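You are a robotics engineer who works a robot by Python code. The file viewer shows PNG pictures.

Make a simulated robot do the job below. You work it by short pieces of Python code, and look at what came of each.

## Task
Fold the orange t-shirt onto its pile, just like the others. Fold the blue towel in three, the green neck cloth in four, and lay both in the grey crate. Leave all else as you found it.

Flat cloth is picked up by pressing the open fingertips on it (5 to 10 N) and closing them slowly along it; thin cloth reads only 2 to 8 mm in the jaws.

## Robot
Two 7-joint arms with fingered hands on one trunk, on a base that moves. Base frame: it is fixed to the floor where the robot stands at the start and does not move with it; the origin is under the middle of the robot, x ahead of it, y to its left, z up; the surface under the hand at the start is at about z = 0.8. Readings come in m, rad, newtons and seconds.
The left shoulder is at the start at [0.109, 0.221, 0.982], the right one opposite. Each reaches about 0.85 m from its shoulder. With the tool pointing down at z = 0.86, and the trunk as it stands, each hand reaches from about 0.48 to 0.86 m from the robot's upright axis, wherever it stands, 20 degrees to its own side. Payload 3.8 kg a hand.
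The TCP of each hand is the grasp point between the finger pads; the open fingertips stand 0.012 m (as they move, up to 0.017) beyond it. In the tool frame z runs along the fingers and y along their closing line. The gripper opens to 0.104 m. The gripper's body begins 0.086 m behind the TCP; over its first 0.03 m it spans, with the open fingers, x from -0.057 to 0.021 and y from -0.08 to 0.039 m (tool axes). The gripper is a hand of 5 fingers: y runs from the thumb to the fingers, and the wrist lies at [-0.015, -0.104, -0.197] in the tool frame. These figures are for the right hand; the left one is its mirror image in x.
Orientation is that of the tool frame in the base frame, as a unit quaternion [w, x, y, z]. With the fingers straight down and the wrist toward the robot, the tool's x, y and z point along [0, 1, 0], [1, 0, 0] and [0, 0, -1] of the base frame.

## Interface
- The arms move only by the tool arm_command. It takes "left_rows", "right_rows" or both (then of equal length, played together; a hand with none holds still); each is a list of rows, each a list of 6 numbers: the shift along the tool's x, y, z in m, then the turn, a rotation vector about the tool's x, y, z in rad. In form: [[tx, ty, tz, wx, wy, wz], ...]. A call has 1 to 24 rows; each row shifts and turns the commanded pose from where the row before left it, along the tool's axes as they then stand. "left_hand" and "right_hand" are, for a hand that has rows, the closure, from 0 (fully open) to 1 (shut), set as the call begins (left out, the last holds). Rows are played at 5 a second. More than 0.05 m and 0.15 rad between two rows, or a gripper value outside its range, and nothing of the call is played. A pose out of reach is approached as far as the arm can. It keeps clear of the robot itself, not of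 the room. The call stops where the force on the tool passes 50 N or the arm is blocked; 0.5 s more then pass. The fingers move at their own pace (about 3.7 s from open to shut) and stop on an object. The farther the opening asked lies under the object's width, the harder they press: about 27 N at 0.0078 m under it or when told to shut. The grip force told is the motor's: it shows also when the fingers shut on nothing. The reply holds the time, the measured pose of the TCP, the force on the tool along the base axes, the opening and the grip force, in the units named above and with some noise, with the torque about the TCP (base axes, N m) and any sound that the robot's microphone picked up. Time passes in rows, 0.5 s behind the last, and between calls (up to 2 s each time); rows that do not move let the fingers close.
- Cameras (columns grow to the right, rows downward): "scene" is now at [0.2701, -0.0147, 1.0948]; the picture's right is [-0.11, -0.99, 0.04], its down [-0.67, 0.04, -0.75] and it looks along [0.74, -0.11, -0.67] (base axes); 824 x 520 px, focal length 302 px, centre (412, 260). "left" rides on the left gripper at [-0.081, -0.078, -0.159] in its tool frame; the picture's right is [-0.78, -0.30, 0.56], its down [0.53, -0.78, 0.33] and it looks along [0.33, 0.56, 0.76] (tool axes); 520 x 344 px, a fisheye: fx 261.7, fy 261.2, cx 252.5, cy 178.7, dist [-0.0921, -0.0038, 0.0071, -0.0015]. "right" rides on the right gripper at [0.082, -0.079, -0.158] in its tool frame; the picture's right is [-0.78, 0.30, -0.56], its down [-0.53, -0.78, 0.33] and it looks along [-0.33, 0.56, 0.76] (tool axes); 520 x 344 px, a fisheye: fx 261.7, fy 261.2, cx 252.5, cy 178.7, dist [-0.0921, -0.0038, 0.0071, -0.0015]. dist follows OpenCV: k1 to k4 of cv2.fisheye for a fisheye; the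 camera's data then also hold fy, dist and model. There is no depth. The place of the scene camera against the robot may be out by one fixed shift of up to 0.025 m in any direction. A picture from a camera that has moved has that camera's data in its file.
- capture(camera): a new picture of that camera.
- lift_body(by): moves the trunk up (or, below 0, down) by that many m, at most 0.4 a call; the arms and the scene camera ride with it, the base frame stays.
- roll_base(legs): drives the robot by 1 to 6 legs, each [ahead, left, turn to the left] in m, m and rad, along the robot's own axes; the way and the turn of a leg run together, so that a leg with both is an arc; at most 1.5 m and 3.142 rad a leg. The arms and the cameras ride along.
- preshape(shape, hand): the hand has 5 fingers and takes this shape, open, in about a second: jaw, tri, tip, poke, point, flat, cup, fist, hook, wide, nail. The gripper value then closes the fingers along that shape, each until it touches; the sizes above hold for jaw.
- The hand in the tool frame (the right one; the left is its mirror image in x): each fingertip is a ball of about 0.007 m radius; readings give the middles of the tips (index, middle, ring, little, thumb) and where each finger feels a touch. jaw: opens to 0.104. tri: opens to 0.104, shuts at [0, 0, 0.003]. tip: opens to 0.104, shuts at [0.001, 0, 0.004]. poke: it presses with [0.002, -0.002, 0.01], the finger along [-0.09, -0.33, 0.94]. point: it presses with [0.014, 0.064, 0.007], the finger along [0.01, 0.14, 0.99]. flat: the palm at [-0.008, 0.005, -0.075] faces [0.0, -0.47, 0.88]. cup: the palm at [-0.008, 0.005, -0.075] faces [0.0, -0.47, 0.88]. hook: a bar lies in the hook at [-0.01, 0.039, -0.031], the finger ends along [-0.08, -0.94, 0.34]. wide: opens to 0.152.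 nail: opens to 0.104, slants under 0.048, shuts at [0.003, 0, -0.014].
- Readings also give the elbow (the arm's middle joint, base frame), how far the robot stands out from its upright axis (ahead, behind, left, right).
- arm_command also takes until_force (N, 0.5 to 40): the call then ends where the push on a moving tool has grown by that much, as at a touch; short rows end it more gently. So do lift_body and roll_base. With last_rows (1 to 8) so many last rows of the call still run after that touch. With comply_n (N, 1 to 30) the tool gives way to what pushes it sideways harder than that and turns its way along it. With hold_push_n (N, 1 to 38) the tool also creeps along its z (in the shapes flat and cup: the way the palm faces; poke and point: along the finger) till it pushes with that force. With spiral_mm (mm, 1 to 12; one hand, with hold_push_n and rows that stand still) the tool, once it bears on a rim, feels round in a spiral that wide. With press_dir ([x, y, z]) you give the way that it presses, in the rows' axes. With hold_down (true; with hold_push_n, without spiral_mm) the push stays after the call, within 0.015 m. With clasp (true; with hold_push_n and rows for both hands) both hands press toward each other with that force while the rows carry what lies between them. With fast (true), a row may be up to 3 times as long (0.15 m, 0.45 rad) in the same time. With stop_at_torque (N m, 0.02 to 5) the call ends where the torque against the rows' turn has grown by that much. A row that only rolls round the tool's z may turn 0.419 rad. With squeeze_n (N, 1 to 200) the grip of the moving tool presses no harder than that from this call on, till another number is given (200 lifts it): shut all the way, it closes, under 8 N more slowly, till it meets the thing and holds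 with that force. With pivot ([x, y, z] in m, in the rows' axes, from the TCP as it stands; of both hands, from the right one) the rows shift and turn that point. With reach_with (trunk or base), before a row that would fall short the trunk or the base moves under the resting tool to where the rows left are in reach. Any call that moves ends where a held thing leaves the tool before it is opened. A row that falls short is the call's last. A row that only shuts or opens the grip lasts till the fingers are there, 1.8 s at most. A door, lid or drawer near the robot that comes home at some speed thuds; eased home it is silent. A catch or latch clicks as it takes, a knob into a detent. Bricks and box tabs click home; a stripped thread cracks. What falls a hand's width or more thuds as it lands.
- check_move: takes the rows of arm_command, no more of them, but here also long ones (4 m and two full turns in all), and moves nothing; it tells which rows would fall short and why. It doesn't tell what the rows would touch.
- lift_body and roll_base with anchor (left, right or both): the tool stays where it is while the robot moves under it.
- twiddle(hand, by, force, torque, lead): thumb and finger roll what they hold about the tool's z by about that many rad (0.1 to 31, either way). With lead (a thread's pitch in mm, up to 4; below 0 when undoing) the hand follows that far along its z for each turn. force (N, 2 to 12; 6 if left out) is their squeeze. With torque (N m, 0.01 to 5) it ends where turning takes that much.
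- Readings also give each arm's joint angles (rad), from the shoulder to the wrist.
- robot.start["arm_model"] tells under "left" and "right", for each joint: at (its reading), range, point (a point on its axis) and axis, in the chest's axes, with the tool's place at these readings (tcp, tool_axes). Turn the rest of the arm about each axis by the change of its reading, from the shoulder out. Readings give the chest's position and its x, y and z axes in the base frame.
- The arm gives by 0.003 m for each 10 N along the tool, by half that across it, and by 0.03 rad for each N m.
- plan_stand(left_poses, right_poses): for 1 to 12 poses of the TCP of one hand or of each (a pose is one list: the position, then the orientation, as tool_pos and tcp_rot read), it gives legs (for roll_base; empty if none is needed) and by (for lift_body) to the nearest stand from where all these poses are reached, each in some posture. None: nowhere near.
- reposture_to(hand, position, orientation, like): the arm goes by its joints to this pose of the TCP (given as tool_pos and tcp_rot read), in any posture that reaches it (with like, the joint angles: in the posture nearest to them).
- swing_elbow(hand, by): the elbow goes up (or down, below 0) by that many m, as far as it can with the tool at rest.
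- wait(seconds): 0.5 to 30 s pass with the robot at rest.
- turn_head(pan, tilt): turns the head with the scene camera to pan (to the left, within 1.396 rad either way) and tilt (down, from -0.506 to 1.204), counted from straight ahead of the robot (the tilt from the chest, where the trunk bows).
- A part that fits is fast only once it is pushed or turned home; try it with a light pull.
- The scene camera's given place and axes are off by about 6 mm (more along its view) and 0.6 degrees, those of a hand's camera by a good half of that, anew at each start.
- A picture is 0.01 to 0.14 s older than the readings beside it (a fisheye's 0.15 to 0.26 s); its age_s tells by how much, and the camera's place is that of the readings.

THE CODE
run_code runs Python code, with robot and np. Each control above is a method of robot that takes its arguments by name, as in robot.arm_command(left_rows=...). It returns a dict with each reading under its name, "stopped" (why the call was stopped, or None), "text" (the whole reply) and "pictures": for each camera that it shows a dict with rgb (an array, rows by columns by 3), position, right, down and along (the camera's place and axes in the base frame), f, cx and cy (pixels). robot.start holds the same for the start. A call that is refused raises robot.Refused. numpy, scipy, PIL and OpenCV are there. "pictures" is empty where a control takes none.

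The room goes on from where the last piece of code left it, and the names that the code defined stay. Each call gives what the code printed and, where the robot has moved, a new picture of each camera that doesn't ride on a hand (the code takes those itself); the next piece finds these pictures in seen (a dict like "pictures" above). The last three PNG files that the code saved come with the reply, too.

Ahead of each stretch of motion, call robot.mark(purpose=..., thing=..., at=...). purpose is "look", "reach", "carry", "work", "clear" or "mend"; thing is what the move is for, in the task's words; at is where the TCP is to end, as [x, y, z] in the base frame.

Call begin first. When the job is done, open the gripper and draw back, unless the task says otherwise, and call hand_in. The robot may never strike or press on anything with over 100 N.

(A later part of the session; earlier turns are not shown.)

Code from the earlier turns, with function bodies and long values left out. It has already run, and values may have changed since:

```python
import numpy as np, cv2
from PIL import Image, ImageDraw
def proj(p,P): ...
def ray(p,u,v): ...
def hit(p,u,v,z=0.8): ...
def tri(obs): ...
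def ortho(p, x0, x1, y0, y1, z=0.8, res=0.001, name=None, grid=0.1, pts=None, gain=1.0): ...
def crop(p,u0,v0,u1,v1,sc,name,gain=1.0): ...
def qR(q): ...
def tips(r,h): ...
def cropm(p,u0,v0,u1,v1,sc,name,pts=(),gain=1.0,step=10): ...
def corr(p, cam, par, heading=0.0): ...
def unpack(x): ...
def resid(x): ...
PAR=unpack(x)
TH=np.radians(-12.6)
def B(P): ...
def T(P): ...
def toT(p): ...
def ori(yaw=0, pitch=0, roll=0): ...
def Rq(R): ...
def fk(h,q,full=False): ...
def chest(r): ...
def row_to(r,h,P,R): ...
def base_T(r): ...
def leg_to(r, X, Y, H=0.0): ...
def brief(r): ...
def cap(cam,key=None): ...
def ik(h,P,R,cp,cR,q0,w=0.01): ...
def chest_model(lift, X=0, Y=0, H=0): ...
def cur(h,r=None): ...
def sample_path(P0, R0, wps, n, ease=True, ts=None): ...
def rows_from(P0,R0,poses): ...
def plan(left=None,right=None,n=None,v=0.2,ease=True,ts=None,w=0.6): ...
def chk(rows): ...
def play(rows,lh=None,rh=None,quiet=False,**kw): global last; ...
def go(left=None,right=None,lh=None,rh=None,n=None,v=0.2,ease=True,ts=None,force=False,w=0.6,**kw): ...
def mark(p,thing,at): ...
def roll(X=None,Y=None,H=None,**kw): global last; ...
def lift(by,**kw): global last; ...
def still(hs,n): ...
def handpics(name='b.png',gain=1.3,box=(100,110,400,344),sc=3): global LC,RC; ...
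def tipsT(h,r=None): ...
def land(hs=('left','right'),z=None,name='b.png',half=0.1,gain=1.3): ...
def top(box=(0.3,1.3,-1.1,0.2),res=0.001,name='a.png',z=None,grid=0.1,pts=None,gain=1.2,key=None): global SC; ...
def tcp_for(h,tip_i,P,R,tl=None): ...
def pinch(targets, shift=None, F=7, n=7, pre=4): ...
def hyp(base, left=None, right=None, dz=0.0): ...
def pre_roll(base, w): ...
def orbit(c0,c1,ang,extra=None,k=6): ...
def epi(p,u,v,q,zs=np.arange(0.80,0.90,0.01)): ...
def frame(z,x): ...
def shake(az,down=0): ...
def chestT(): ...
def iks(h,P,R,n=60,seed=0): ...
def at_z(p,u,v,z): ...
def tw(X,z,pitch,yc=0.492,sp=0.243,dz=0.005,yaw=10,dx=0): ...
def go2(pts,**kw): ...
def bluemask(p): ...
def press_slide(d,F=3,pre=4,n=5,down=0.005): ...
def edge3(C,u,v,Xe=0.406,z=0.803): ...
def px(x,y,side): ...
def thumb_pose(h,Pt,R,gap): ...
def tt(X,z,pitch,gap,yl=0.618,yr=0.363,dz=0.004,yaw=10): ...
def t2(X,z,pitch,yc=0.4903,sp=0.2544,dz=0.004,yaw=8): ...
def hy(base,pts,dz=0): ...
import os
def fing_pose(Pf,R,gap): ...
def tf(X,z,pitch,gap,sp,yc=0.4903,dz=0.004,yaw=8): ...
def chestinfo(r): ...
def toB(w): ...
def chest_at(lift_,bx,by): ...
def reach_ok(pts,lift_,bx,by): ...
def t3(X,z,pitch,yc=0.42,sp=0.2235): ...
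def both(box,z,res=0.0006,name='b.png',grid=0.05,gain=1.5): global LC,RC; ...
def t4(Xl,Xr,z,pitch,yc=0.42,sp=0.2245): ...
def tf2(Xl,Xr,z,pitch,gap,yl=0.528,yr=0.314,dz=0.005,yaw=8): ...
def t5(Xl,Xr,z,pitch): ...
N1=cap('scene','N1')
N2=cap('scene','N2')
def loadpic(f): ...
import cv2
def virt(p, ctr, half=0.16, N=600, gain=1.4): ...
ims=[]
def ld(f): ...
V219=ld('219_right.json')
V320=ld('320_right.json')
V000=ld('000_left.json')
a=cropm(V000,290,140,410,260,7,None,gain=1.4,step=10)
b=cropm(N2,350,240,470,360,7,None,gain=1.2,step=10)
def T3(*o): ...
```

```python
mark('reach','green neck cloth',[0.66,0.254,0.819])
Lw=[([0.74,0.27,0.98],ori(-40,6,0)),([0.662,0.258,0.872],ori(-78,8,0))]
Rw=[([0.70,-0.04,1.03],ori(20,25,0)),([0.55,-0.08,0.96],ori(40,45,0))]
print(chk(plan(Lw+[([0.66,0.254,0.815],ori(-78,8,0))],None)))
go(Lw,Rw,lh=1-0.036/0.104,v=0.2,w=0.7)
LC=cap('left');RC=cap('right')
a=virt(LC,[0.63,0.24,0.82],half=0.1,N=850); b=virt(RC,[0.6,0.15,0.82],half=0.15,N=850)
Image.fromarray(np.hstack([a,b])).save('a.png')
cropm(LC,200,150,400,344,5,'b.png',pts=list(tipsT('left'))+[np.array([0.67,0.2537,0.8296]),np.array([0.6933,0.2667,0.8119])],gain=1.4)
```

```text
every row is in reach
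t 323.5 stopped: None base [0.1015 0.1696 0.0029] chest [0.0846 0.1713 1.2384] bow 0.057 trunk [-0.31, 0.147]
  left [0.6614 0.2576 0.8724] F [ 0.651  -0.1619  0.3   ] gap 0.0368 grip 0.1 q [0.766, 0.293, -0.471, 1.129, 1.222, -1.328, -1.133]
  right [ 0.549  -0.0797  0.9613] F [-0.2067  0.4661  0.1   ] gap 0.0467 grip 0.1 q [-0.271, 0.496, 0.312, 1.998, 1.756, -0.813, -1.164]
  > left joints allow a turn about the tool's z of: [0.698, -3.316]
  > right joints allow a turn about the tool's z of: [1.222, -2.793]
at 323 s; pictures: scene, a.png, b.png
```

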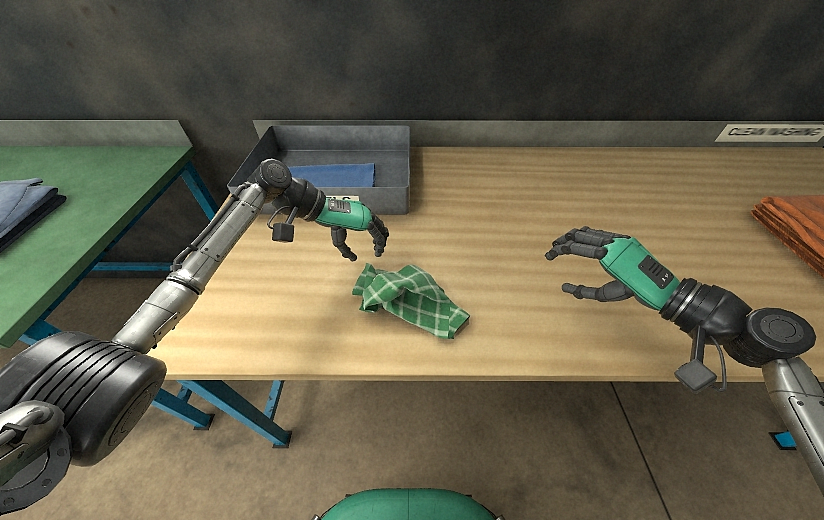

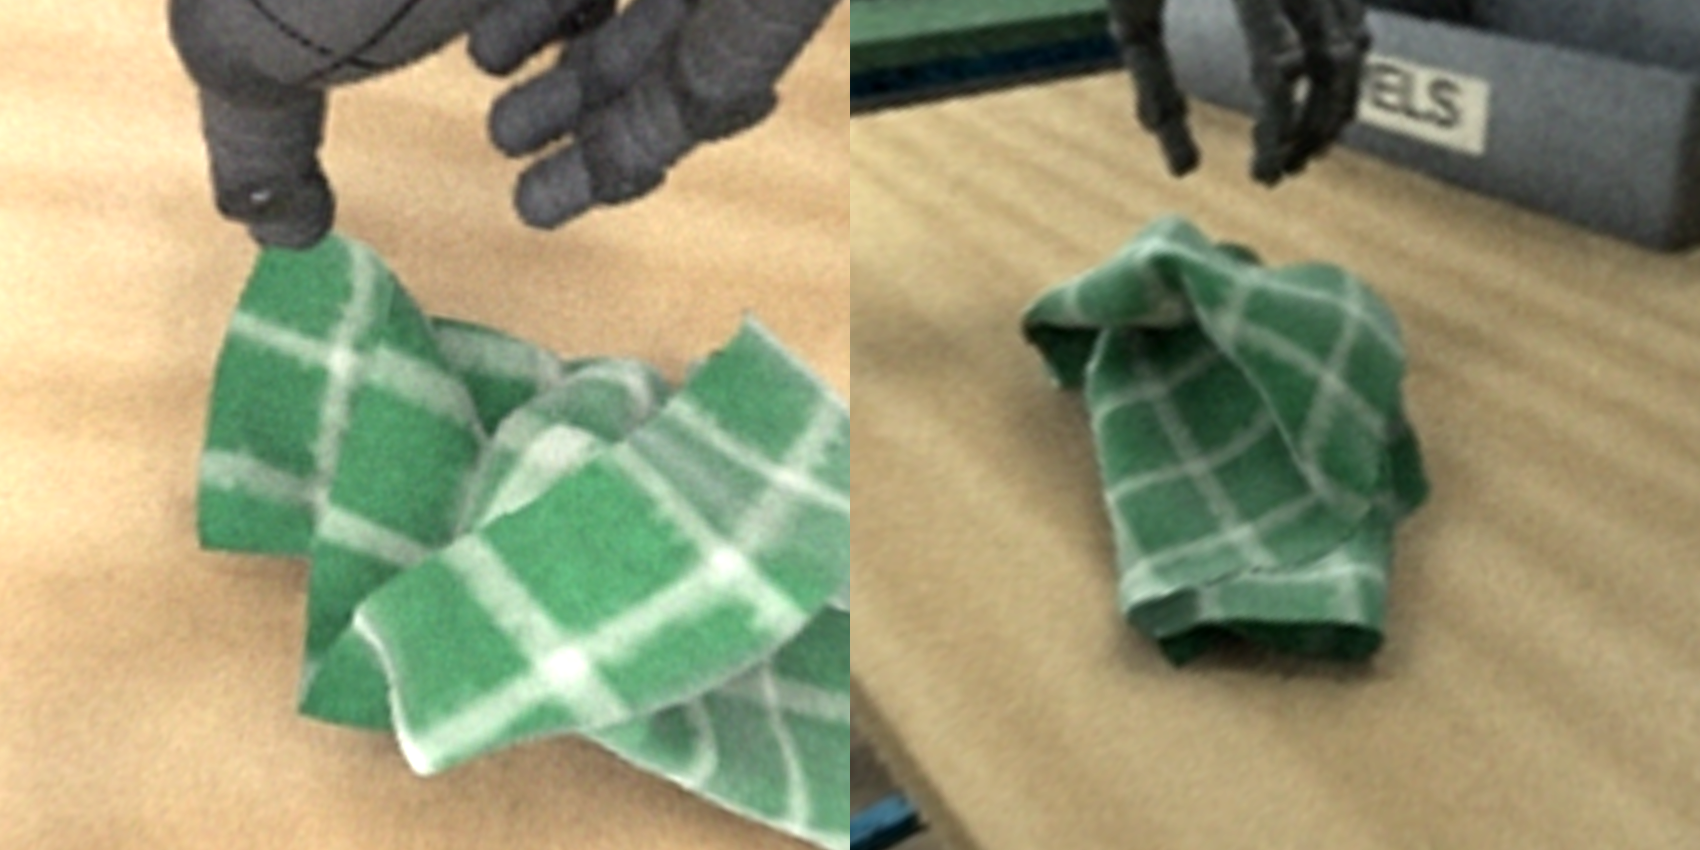

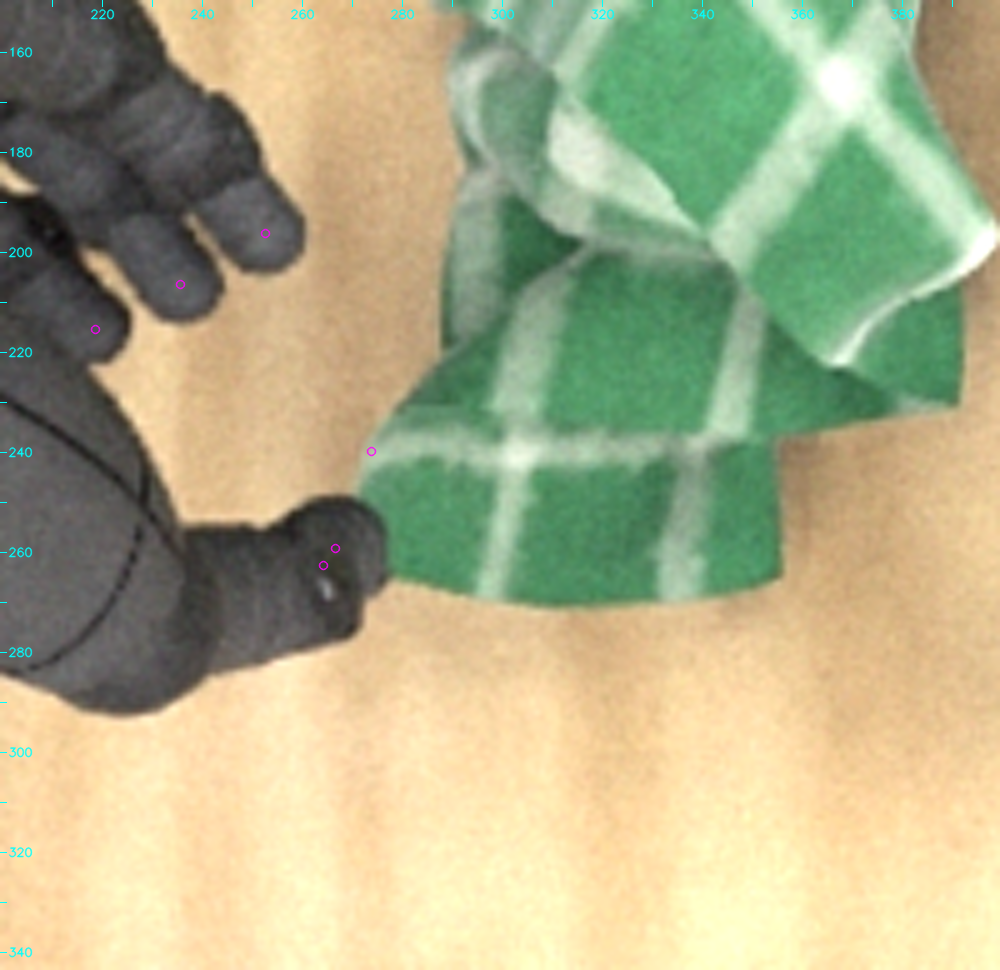

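```python
print('corner',T3((LC,356,265),(N2,352,294),(N1,531,283)))
print('near edge at Q',T3((LC,355,237),(N1,550,285)))
print('x l2',T3((LC,339,239),(N1,551,276)))
print('x l1',T3((LC,303,240),(N1,550,253),(N2,365,275)))
print('top',T3((LC,274,239),(N1,552,235),(N2,369,264)))
print('Q l1 left',T3((LC,301,232),(N1,558,249),(N2,366,272)))
print('Q l2 left',T3((LC,345,237),(N1,552,279)))
print('Q tip',T3((LC,391,231),(N1,552,308),(N2,359,309)))
ortho(LC,0.55,0.71,0.19,0.35,z=0.802,res=0.00018,name='a.png',grid=0.01,gain=1.4)
```

```text
corner (array([0.6084, 0.2882, 0.8014]), 2.7)
near edge at Q (array([0.6009, 0.2679, 0.8117]), 1.0)
x l2 (array([0.6149, 0.264 , 0.812 ]), 1.9)
x l1 (array([0.6443, 0.2603, 0.823 ]), 0.6)
top (array([0.6696, 0.2536, 0.83  ]), 0.4)
Q l1 left (array([0.6404, 0.2568, 0.8368]), 1.6)
Q l2 left (array([0.6087, 0.2651, 0.8145]), 1.8)
Q tip (array([0.5711, 0.2691, 0.8012]), 3.3)
at 323 s; pictures: a.png
```

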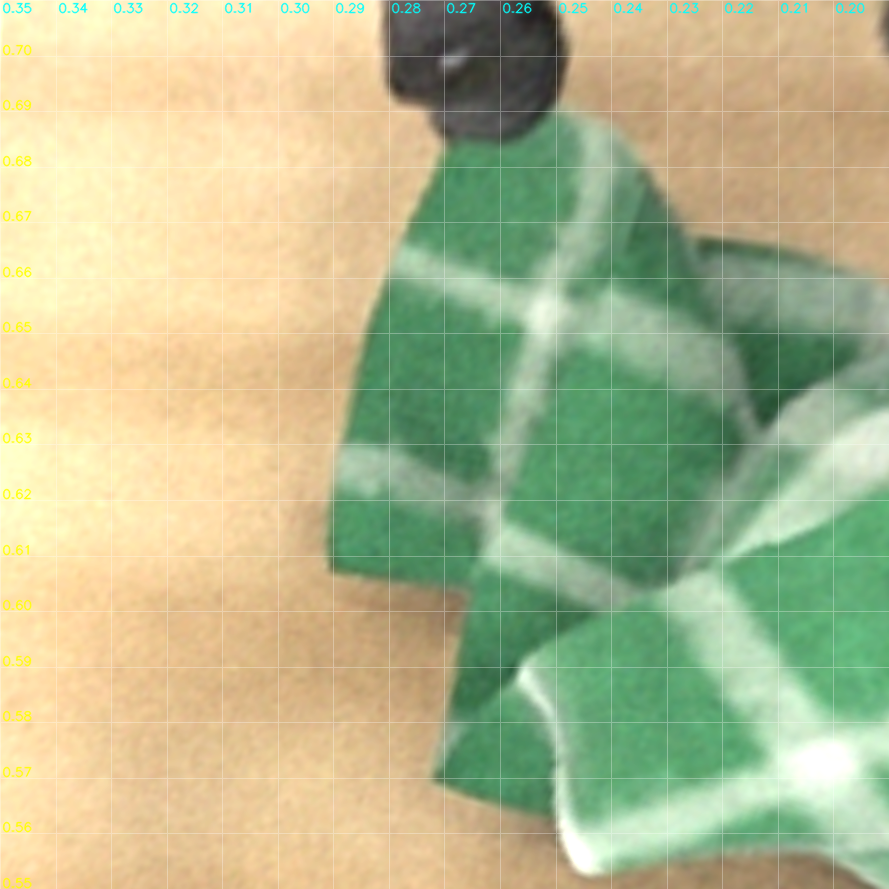

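```python
c=[];Pq=np.array([0.665,0.255,0.82])
for f in sorted(os.listdir('pics')):
    if f.endswith('.json') and 'scene' not in f:
        try:
            p=toT(loadpic(f)); uv=proj(p,Pq); d=np.linalg.norm(np.array(p['position'])-Pq)
            if 8<uv[0]<512 and 8<uv[1]<336 and np.hypot(uv[0]-252,uv[1]-178)<250 and np.dot(Pq-p['position'],p['along'])>0 and d<0.42: c.append((round(d,2),f,np.round(p['position'],2),np.round(uv)))
        except Exception as e: pass
c.sort(key=lambda x:x[0])
for x in c[:20]: print(x)
seenp=[];ims=[]
for x in c:
    if all(np.linalg.norm(x[2]-q)>0.03 for q in seenp) and len(ims)<8:
        seenp.append(x[2]); im=virt(ld(x[1]),[0.65,0.255,0.815],half=0.06,N=440,gain=1.5); cv2.putText(im,x[1]+str(x[2]),(5,20),0,0.5,(255,0,0),1); ims.append(im)
while len(ims)<8: ims.append(np.zeros_like(ims[0]))
Image.fromarray(np.vstack([np.hstack(ims[:4]),np.hstack(ims[4:])])).save('a.png')
```

```text
(np.float64(0.16), '351_right.json', array([0.62, 0.27, 0.97]), array([153., 334.]))
(np.float64(0.17), '345_right.json', array([0.62, 0.27, 0.98]), array([153., 329.]))
(np.float64(0.19), '326_right.json', array([0.62, 0.27, 1.01]), array([143., 319.]))
(np.float64(0.19), '329_right.json', array([0.62, 0.27, 1.01]), array([143., 319.]))
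(np.float64(0.24), '776_left.json', array([0.56, 0.34, 1.02]), array([285., 242.]))
(np.float64(0.28), '655_right.json', array([0.76, 0.45, 1.  ]), array([279., 310.]))
(np.float64(0.29), '649_right.json', array([0.55, 0.43, 1.02]), array([284., 315.]))
(np.float64(0.31), '598_right.json', array([0.41, 0.42, 0.9 ]), array([314., 268.]))
(np.float64(0.33), '320_right.json', array([0.62, 0.22, 1.15]), array([ 95., 223.]))
(np.float64(0.35), '342_left.json', array([0.42, 0.5 , 0.89]), array([466., 127.]))
(np.float64(0.35), '344_left.json', array([0.42, 0.5 , 0.89]), array([466., 127.]))
(np.float64(0.35), '350_left.json', array([0.42, 0.5 , 0.89]), array([466., 128.]))
(np.float64(0.36), '332_left.json', array([0.42, 0.5 , 0.93]), array([443.,  91.]))
(np.float64(0.37), '337_left.json', array([0.41, 0.51, 0.88]), array([460., 120.]))
(np.float64(0.39), '219_right.json', array([ 0.62, -0.1 ,  0.99]), array([195., 107.]))
(np.float64(0.4), '356_right.json', array([0.46, 0.32, 1.15]), array([189., 322.]))
(np.float64(0.4), '597_left.json', array([0.41, 0.56, 0.89]), array([465.,  56.]))
(np.float64(0.41), '000_left.json', array([0.48, 0.13, 1.17]), array([294., 176.]))
(np.float64(0.41), '002_left.json', array([0.48, 0.13, 1.17]), array([294., 176.]))
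(np.float64(0.41), '006_left.json', array([0.48, 0.13, 1.17]), array([294., 176.]))
at 323 s; pictures: a.png
```

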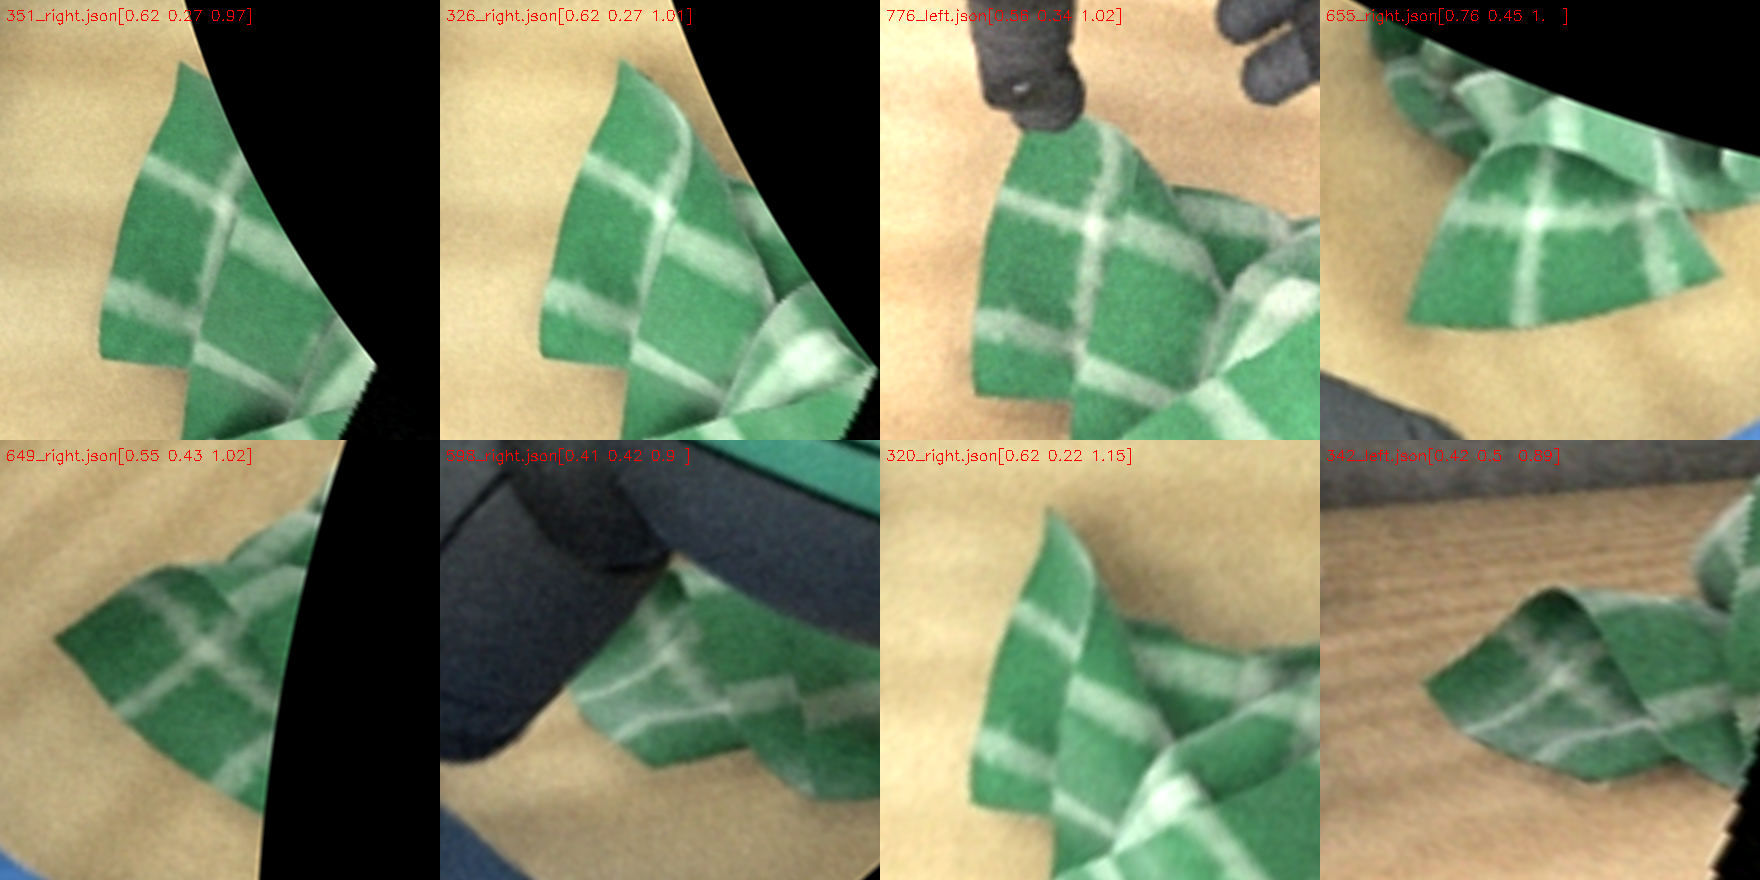

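```python
R_=ori(-67,2,0)
go(left=[([0.673,0.262,0.845],ori(-70,4,0)),([0.6745,0.263,0.8205],R_)],v=0.07)
print(tipsT('left'))
LC=cap('left')
cropm(LC,190,150,370,320,5.5,'b.png',pts=list(tipsT('left')),gain=1.4)
```

```text
t 324.9 stopped: None base [0.1015 0.1696 0.0029] chest [0.0848 0.1713 1.2384] bow 0.057 trunk [-0.31, 0.147]
  left [0.6748 0.2631 0.82  ] F [ 0.5534 -0.1837  0.3   ] gap 0.0368 grip 0.0 q [0.749, 0.258, -0.52, 1.049, 1.065, -1.175, -0.986]
  right [ 0.5498 -0.0805  0.9608] F [0.1297 0.3364 0.    ] gap 0.0467 grip 0.1 q [-0.271, 0.496, 0.311, 1.997, 1.752, -0.81, -1.162]
  > left joints allow a turn about the tool's z of: [0.524, -2.618]
[[0.6787 0.2376 0.8177]
 [0.6955 0.2435 0.8173]
 [0.7107 0.2503 0.8204]
 [0.7239 0.2546 0.8326]
 [0.6649 0.288  0.8156]]
at 325 s; pictures: scene, b.png
```

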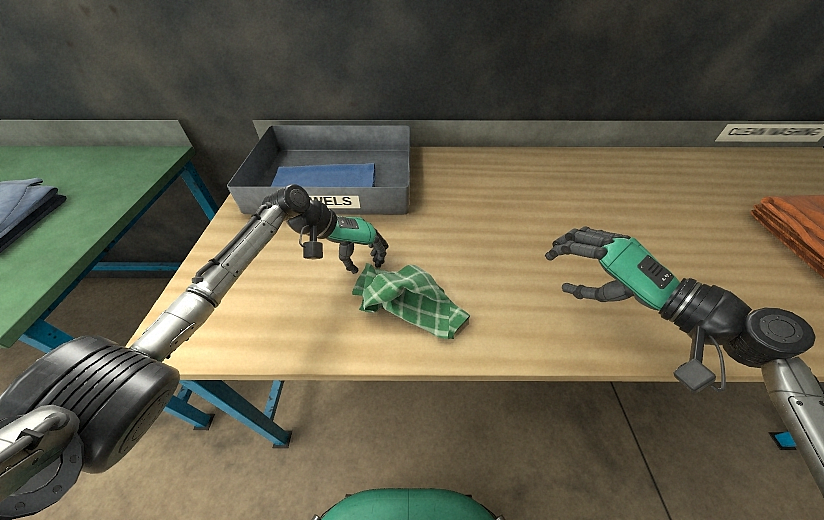

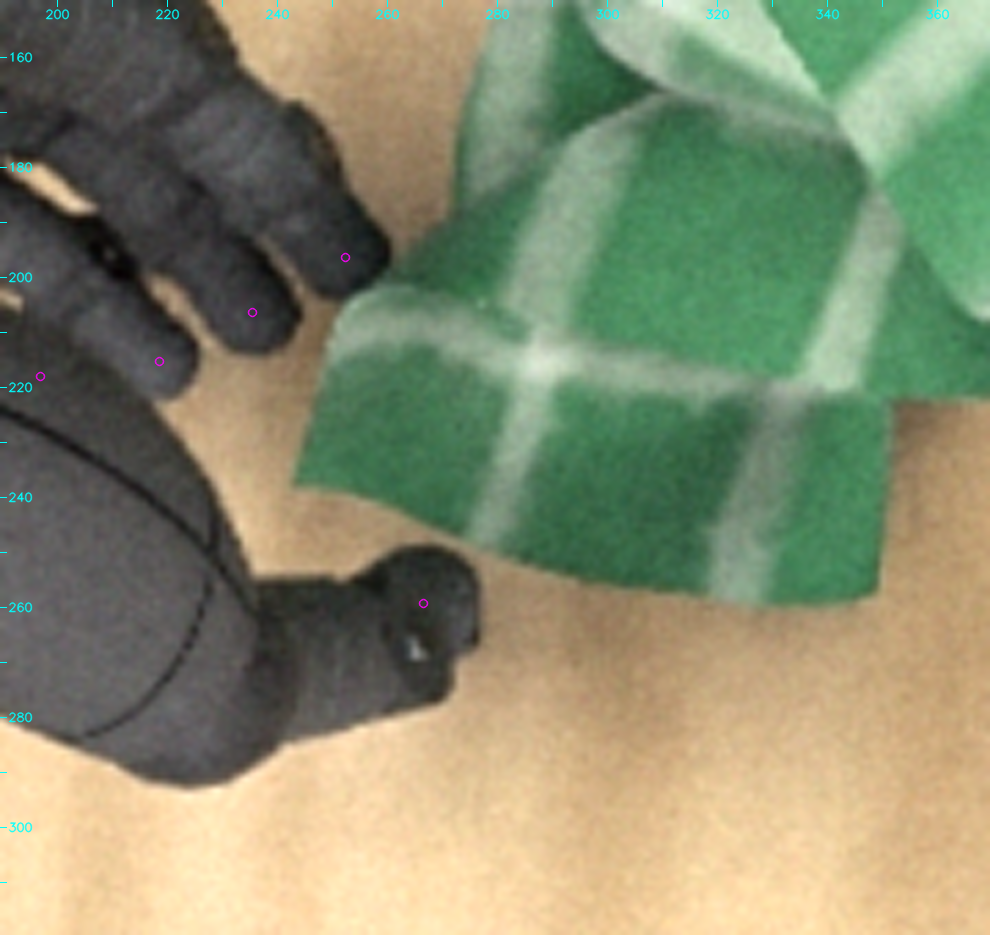

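```python
P,R=cur('left')
rows={'left':rows_from(P,R,[(P+np.array([-0.002,0.0,0])*min(1,k/3),R) for k in range(1,8)])}
play(rows,lh=1)
P,R=cur('left'); print(R.inv().apply(tipsT('left')-P)[[0,1,4]])
LC=cap('left')
cropm(LC,190,150,370,320,5.5,'b.png',pts=list(tipsT('left')),gain=1.4)
```

```text
t 327.7 stopped: None base [0.1015 0.1696 0.0029] chest [0.0848 0.1713 1.2384] bow 0.057 trunk [-0.31, 0.147]
  left [0.6729 0.2628 0.8207] F [ 0.651  -0.1619  0.2   ] gap 0.0 grip 27.3 q [0.742, 0.264, -0.52, 1.065, 1.063, -1.176, -0.981]
  right [ 0.5498 -0.0805  0.9608] F [0.1297 0.3364 0.2   ] gap 0.0467 grip 0.0 q [-0.271, 0.496, 0.311, 1.997, 1.752, -0.81, -1.162]
  > left joints allow a turn about the tool's z of: [0.524, -2.793]
[[-0.0063  0.0032  0.0055]
 [ 0.0089  0.001   0.0031]
 [-0.     -0.0003  0.0027]]
at 328 s; pictures: scene, b.png
```

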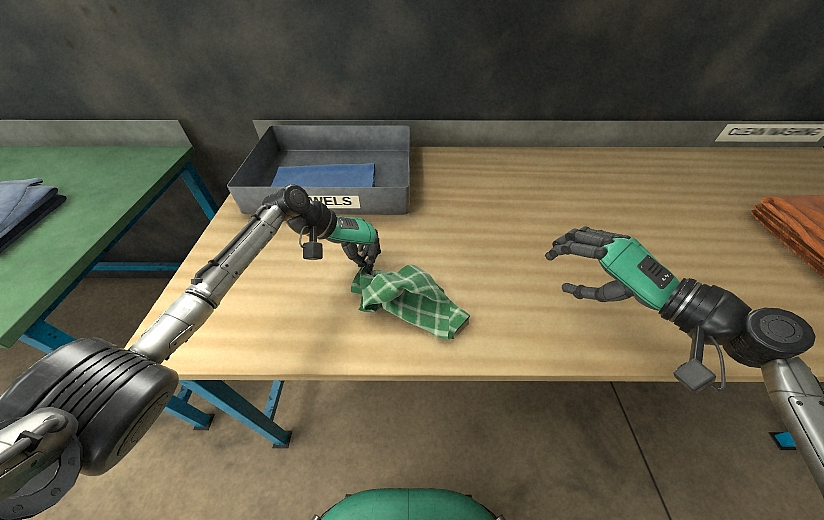

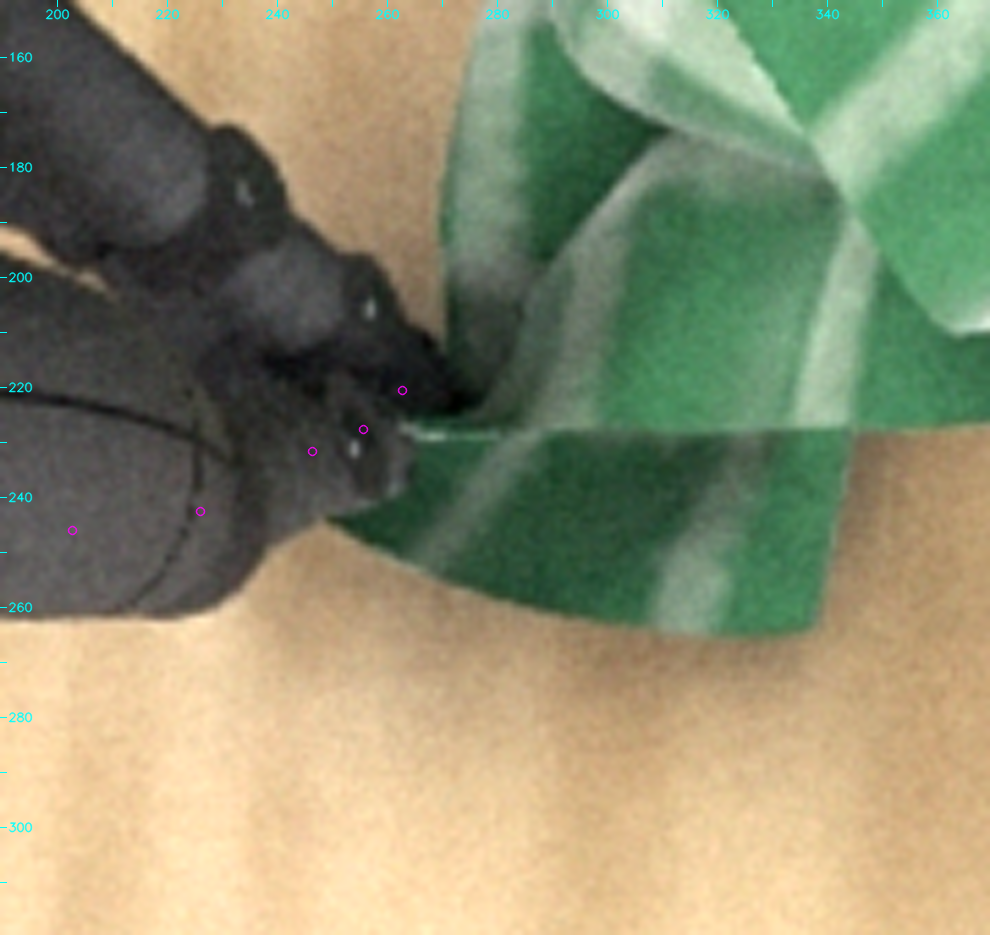

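```python
mark('work','green neck cloth',[0.60,0.22,1.2])
go(left=[([0.67,0.268,0.86],ori(-64,8,0)),([0.655,0.28,0.92],ori(-55,20,0))],v=0.09)
P,R=cur('left'); print(R.inv().apply(tipsT('left')-P)[[0,1,4]])
LC=cap('left');RC=cap('right');SC=cap('scene')
a=virt(LC,[0.63,0.24,0.86],half=0.12,N=600); b=virt(RC,[0.62,0.2,0.86],half=0.15,N=600); c_=virt(SC,[0.62,0.2,0.86],half=0.16,N=600,gain=1.2)
Image.fromarray(np.hstack([a,c_,b])).save('a.png')
```

```text
t 329.9 stopped: None base [0.1015 0.1696 0.0029] chest [0.0848 0.1713 1.2384] bow 0.057 trunk [-0.31, 0.147]
  left [0.6555 0.2802 0.9196] F [ 0.5213 -0.4983  0.2   ] gap 0.0 grip 26.7 q [0.475, 0.412, -0.298, 1.585, 1.133, -1.08, -0.73]
  right [ 0.5498 -0.0805  0.9608] F [0.0758 0.1194 0.1   ] gap 0.0467 grip 0.0 q [-0.271, 0.496, 0.311, 1.997, 1.752, -0.81, -1.162]
  > left joints allow a turn about the tool's z of: [2.443, -1.92]
[[-0.0063  0.0032  0.0055]
 [ 0.0095  0.0004  0.004 ]
 [-0.0001 -0.0012  0.0018]]
at 330 s; pictures: scene, a.png
```

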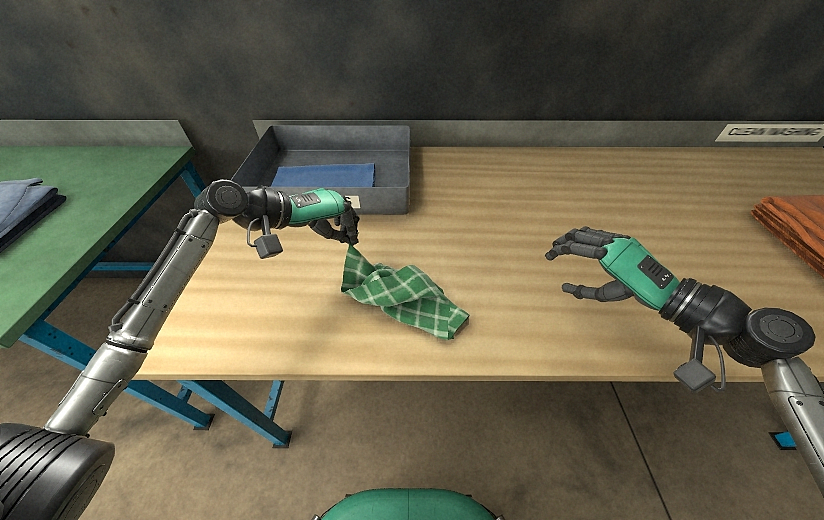

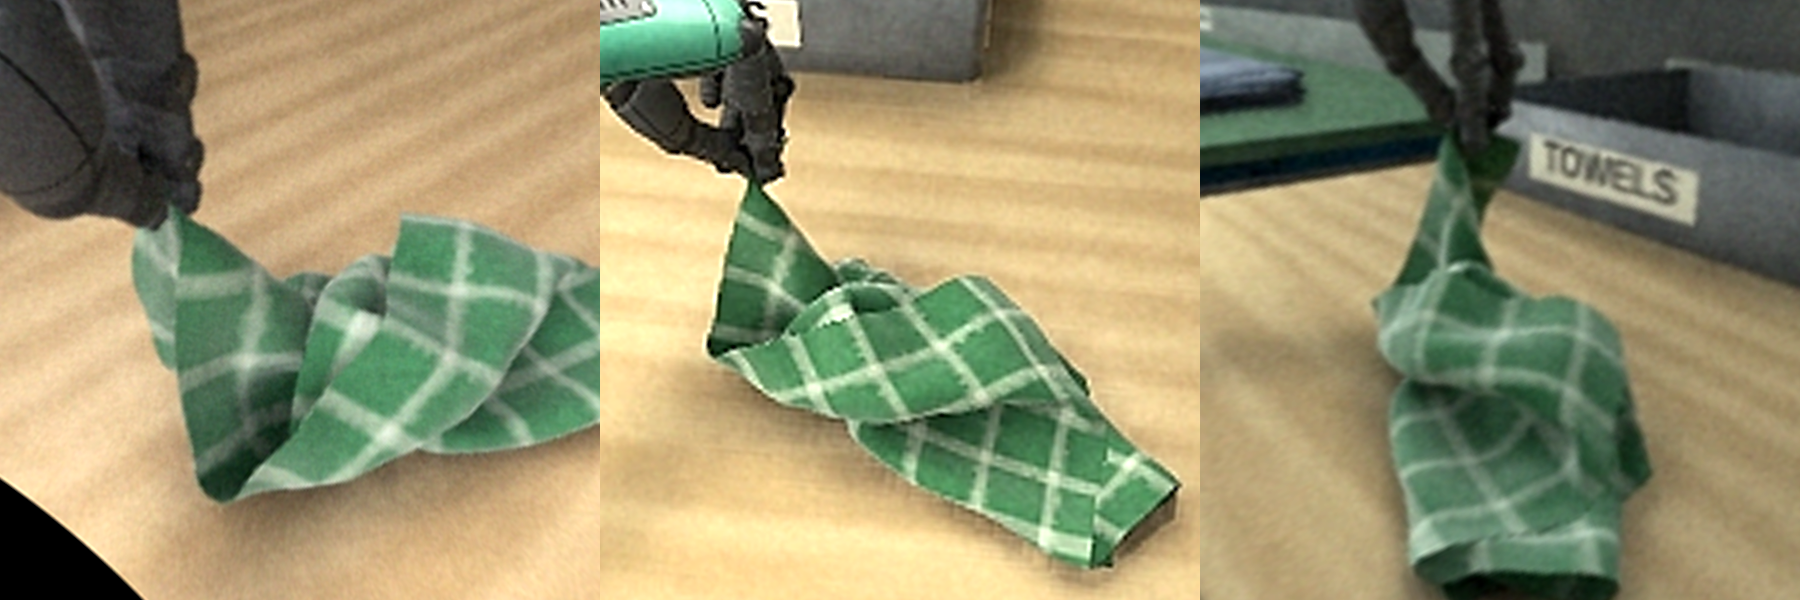

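```python
go(left=[([0.635,0.27,1.05],ori(-45,32,0)),([0.61,0.245,1.19],ori(-38,42,0))],v=0.12)
P,R=cur('left'); print(R.inv().apply(tipsT('left')-P)[[0,1,4]])
def three(ctr,half=0.22,N=600,name='a.png',gains=(1.4,1.2,1.5)):
    global LC,RC,SC
    LC=cap('left');RC=cap('right');SC=cap('scene')
    Image.fromarray(np.hstack([virt(p,ctr,half=half,N=N,gain=g_) for p,g_ in zip((LC,SC,RC),gains)])).save(name)
three([0.61,0.2,0.99],0.24)
```

```text
t 333.3 stopped: None base [0.1015 0.1696 0.0029] chest [0.0846 0.1712 1.2388] bow 0.057 trunk [-0.31, 0.147]
  left [0.6095 0.245  1.1902] F [ 0.3697 -0.7371  0.1   ] gap 0.0 grip 27.2 q [0.543, 0.36, -0.164, 2.22, 0.782, -1.159, -0.017]
  right [ 0.5498 -0.0806  0.9607] F [0.054 0.217 0.2  ] gap 0.0467 grip 0.2 q [-0.271, 0.496, 0.311, 1.995, 1.752, -0.81, -1.164]
  > left joints allow a turn about the tool's z of: [3.491, -1.745]
[[-0.0063  0.0032  0.0055]
 [ 0.0089  0.0025  0.0035]
 [-0.0001 -0.0012  0.0018]]
at 333 s; pictures: scene, a.png
```

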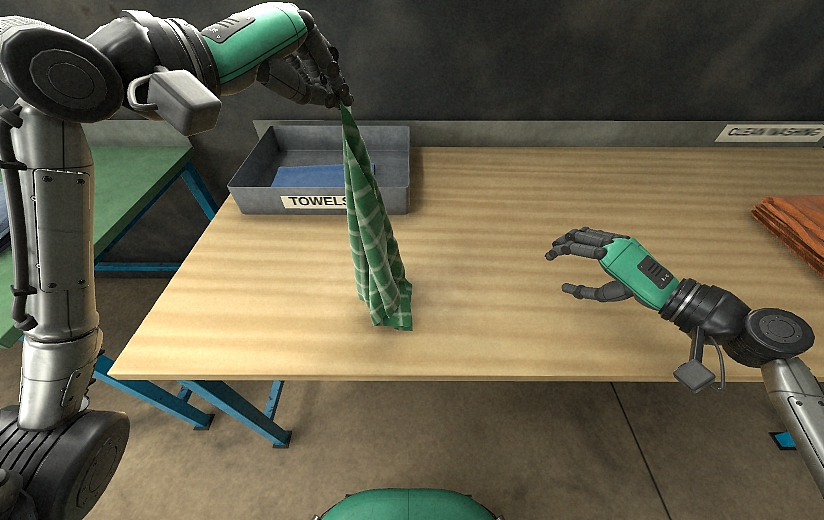

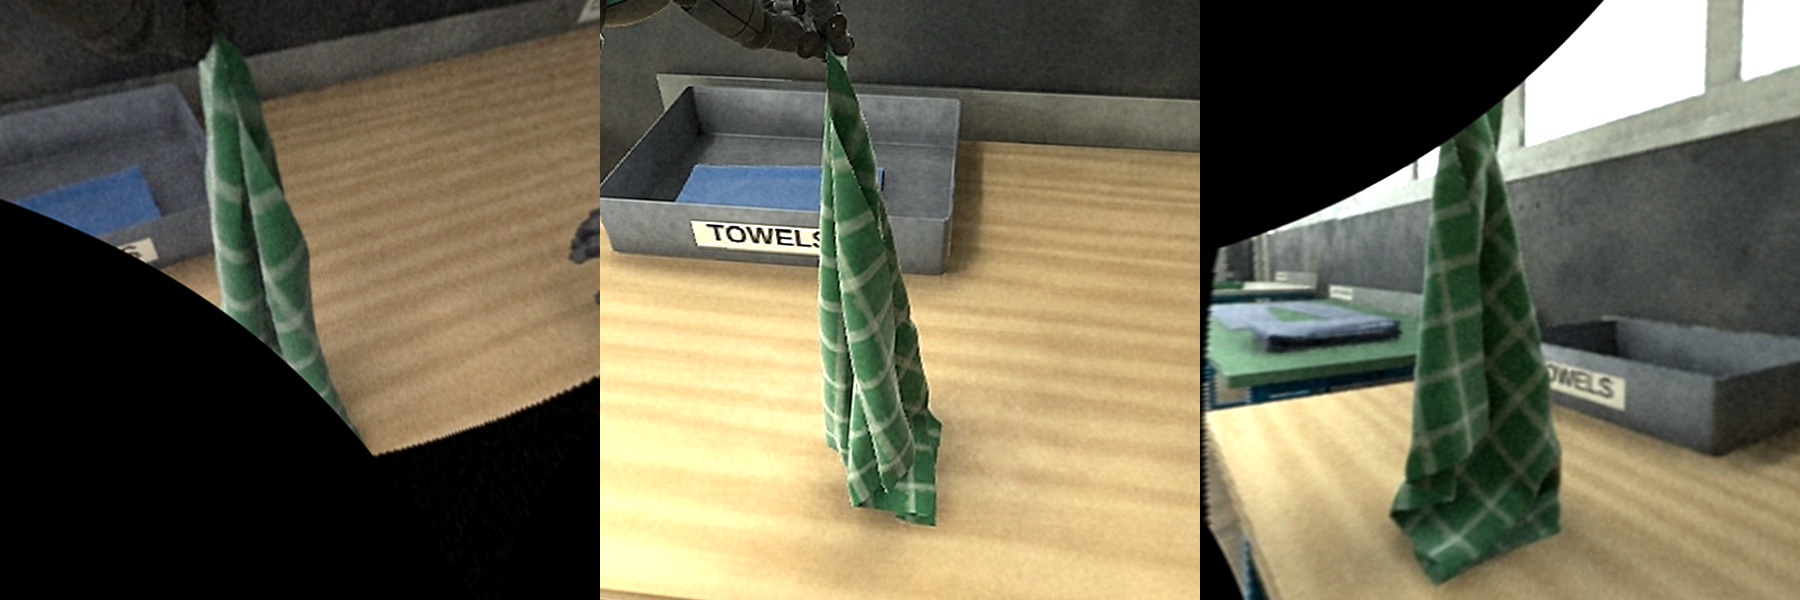

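```python
a=cropm(SC,335,90,425,345,4.6,None,gain=1.3,step=10)
b=virt(RC,[0.59,0.21,0.92],half=0.15,N=a.shape[0],gain=1.7)
Image.fromarray(np.hstack([a,b])).save('a.png')
Image.fromarray(np.clip(RC['rgb']*1.6,0,255).astype(np.uint8)).resize((1560,1032),Image.BICUBIC).save('b.png')
```

```text
at 333 s; pictures: a.png, b.png
```

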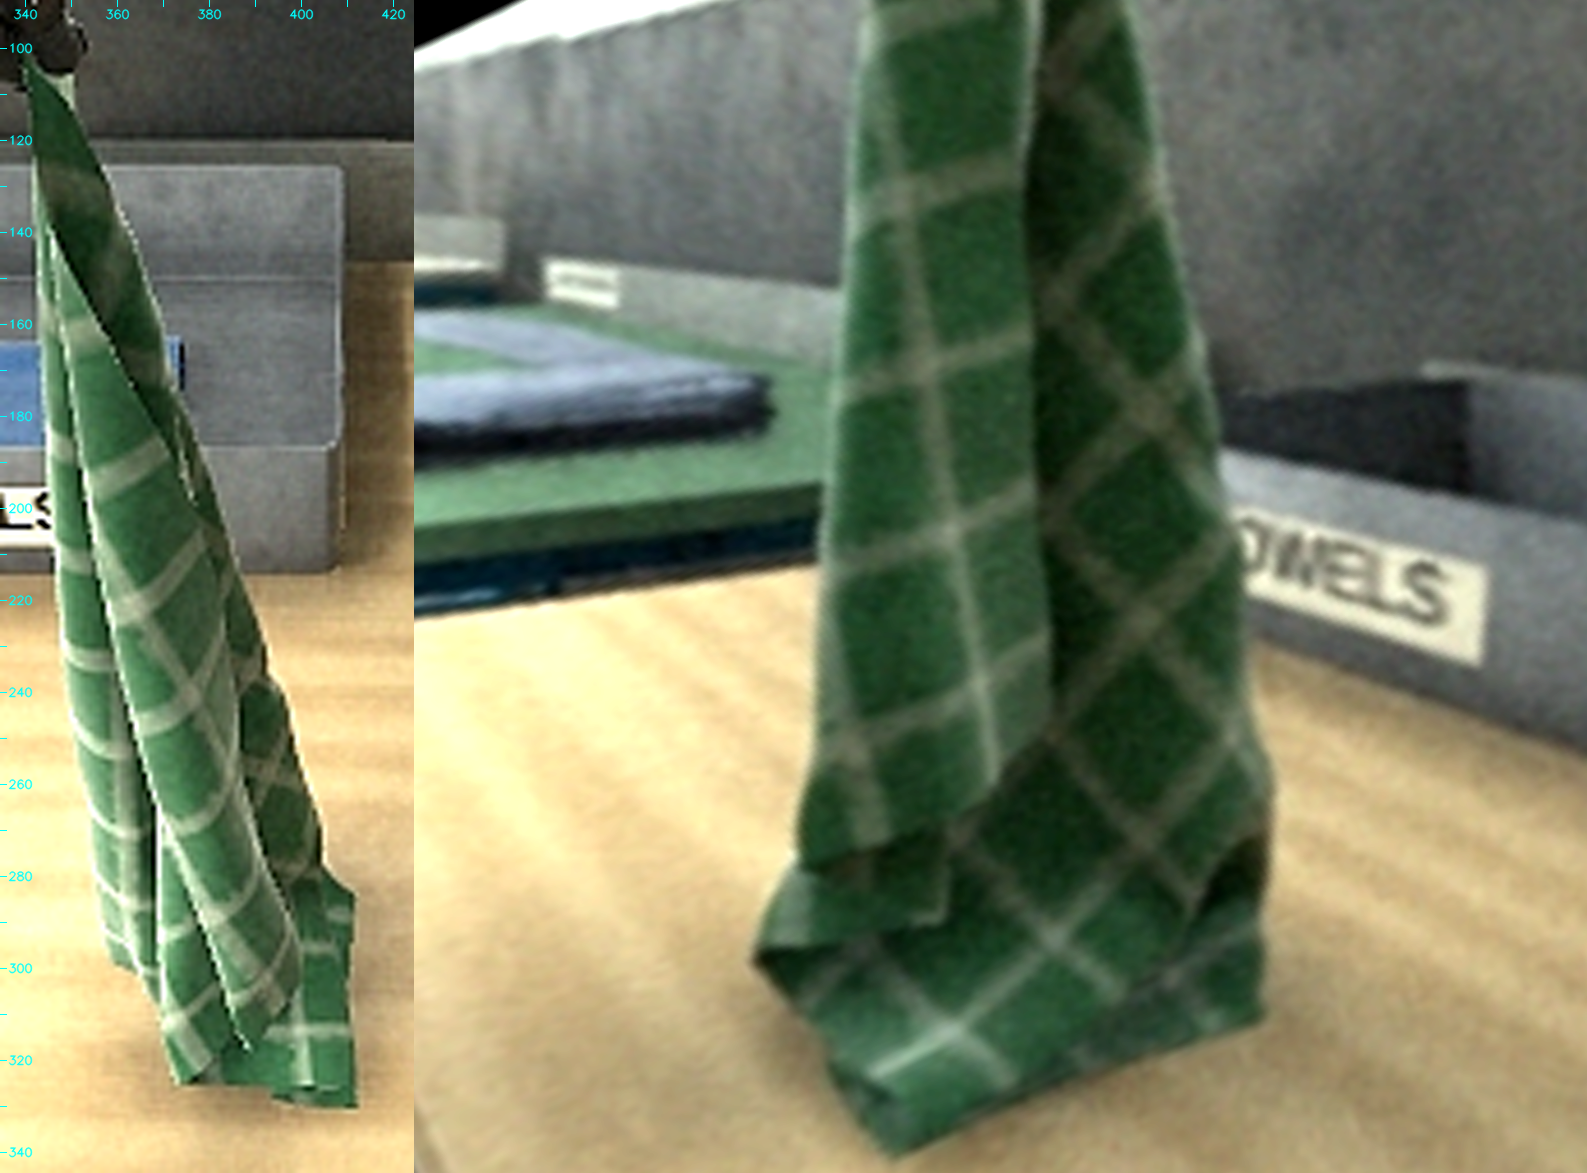

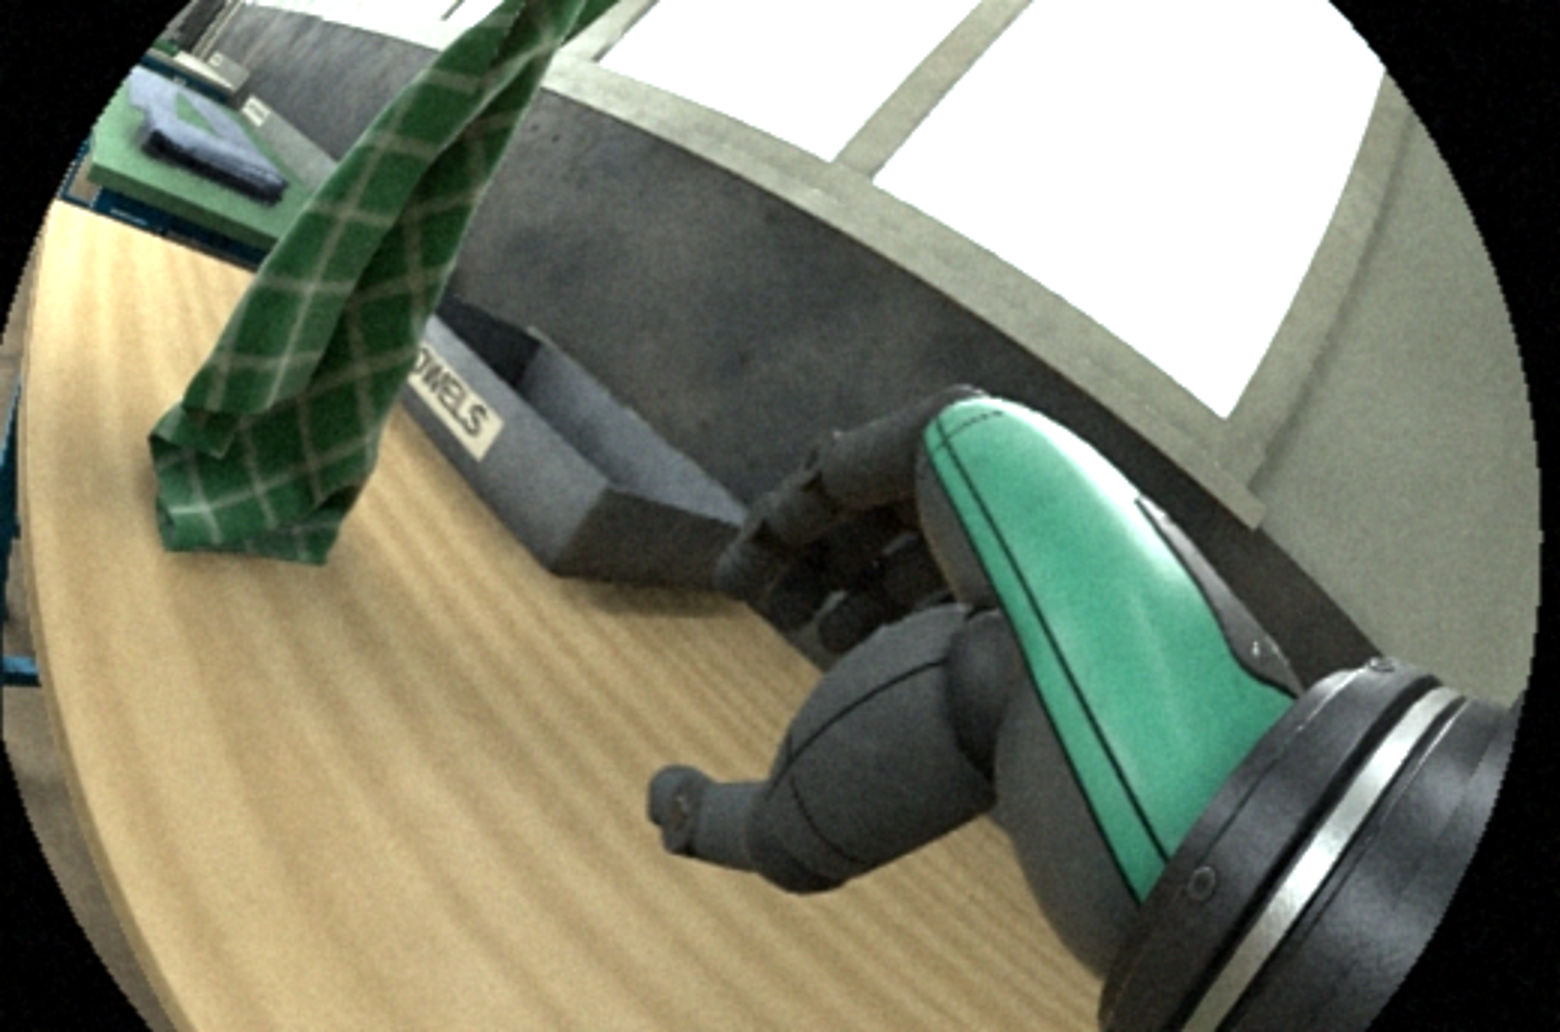

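```python
a=cropm(SC,350,230,420,340,9,None,gain=1.3,step=10)
b=cropm(RC,40,80,140,190,9,None,gain=2.0,step=10)
Image.fromarray(np.hstack([a,b])).save('a.png')
```

```text
at 333 s; pictures: a.png
```

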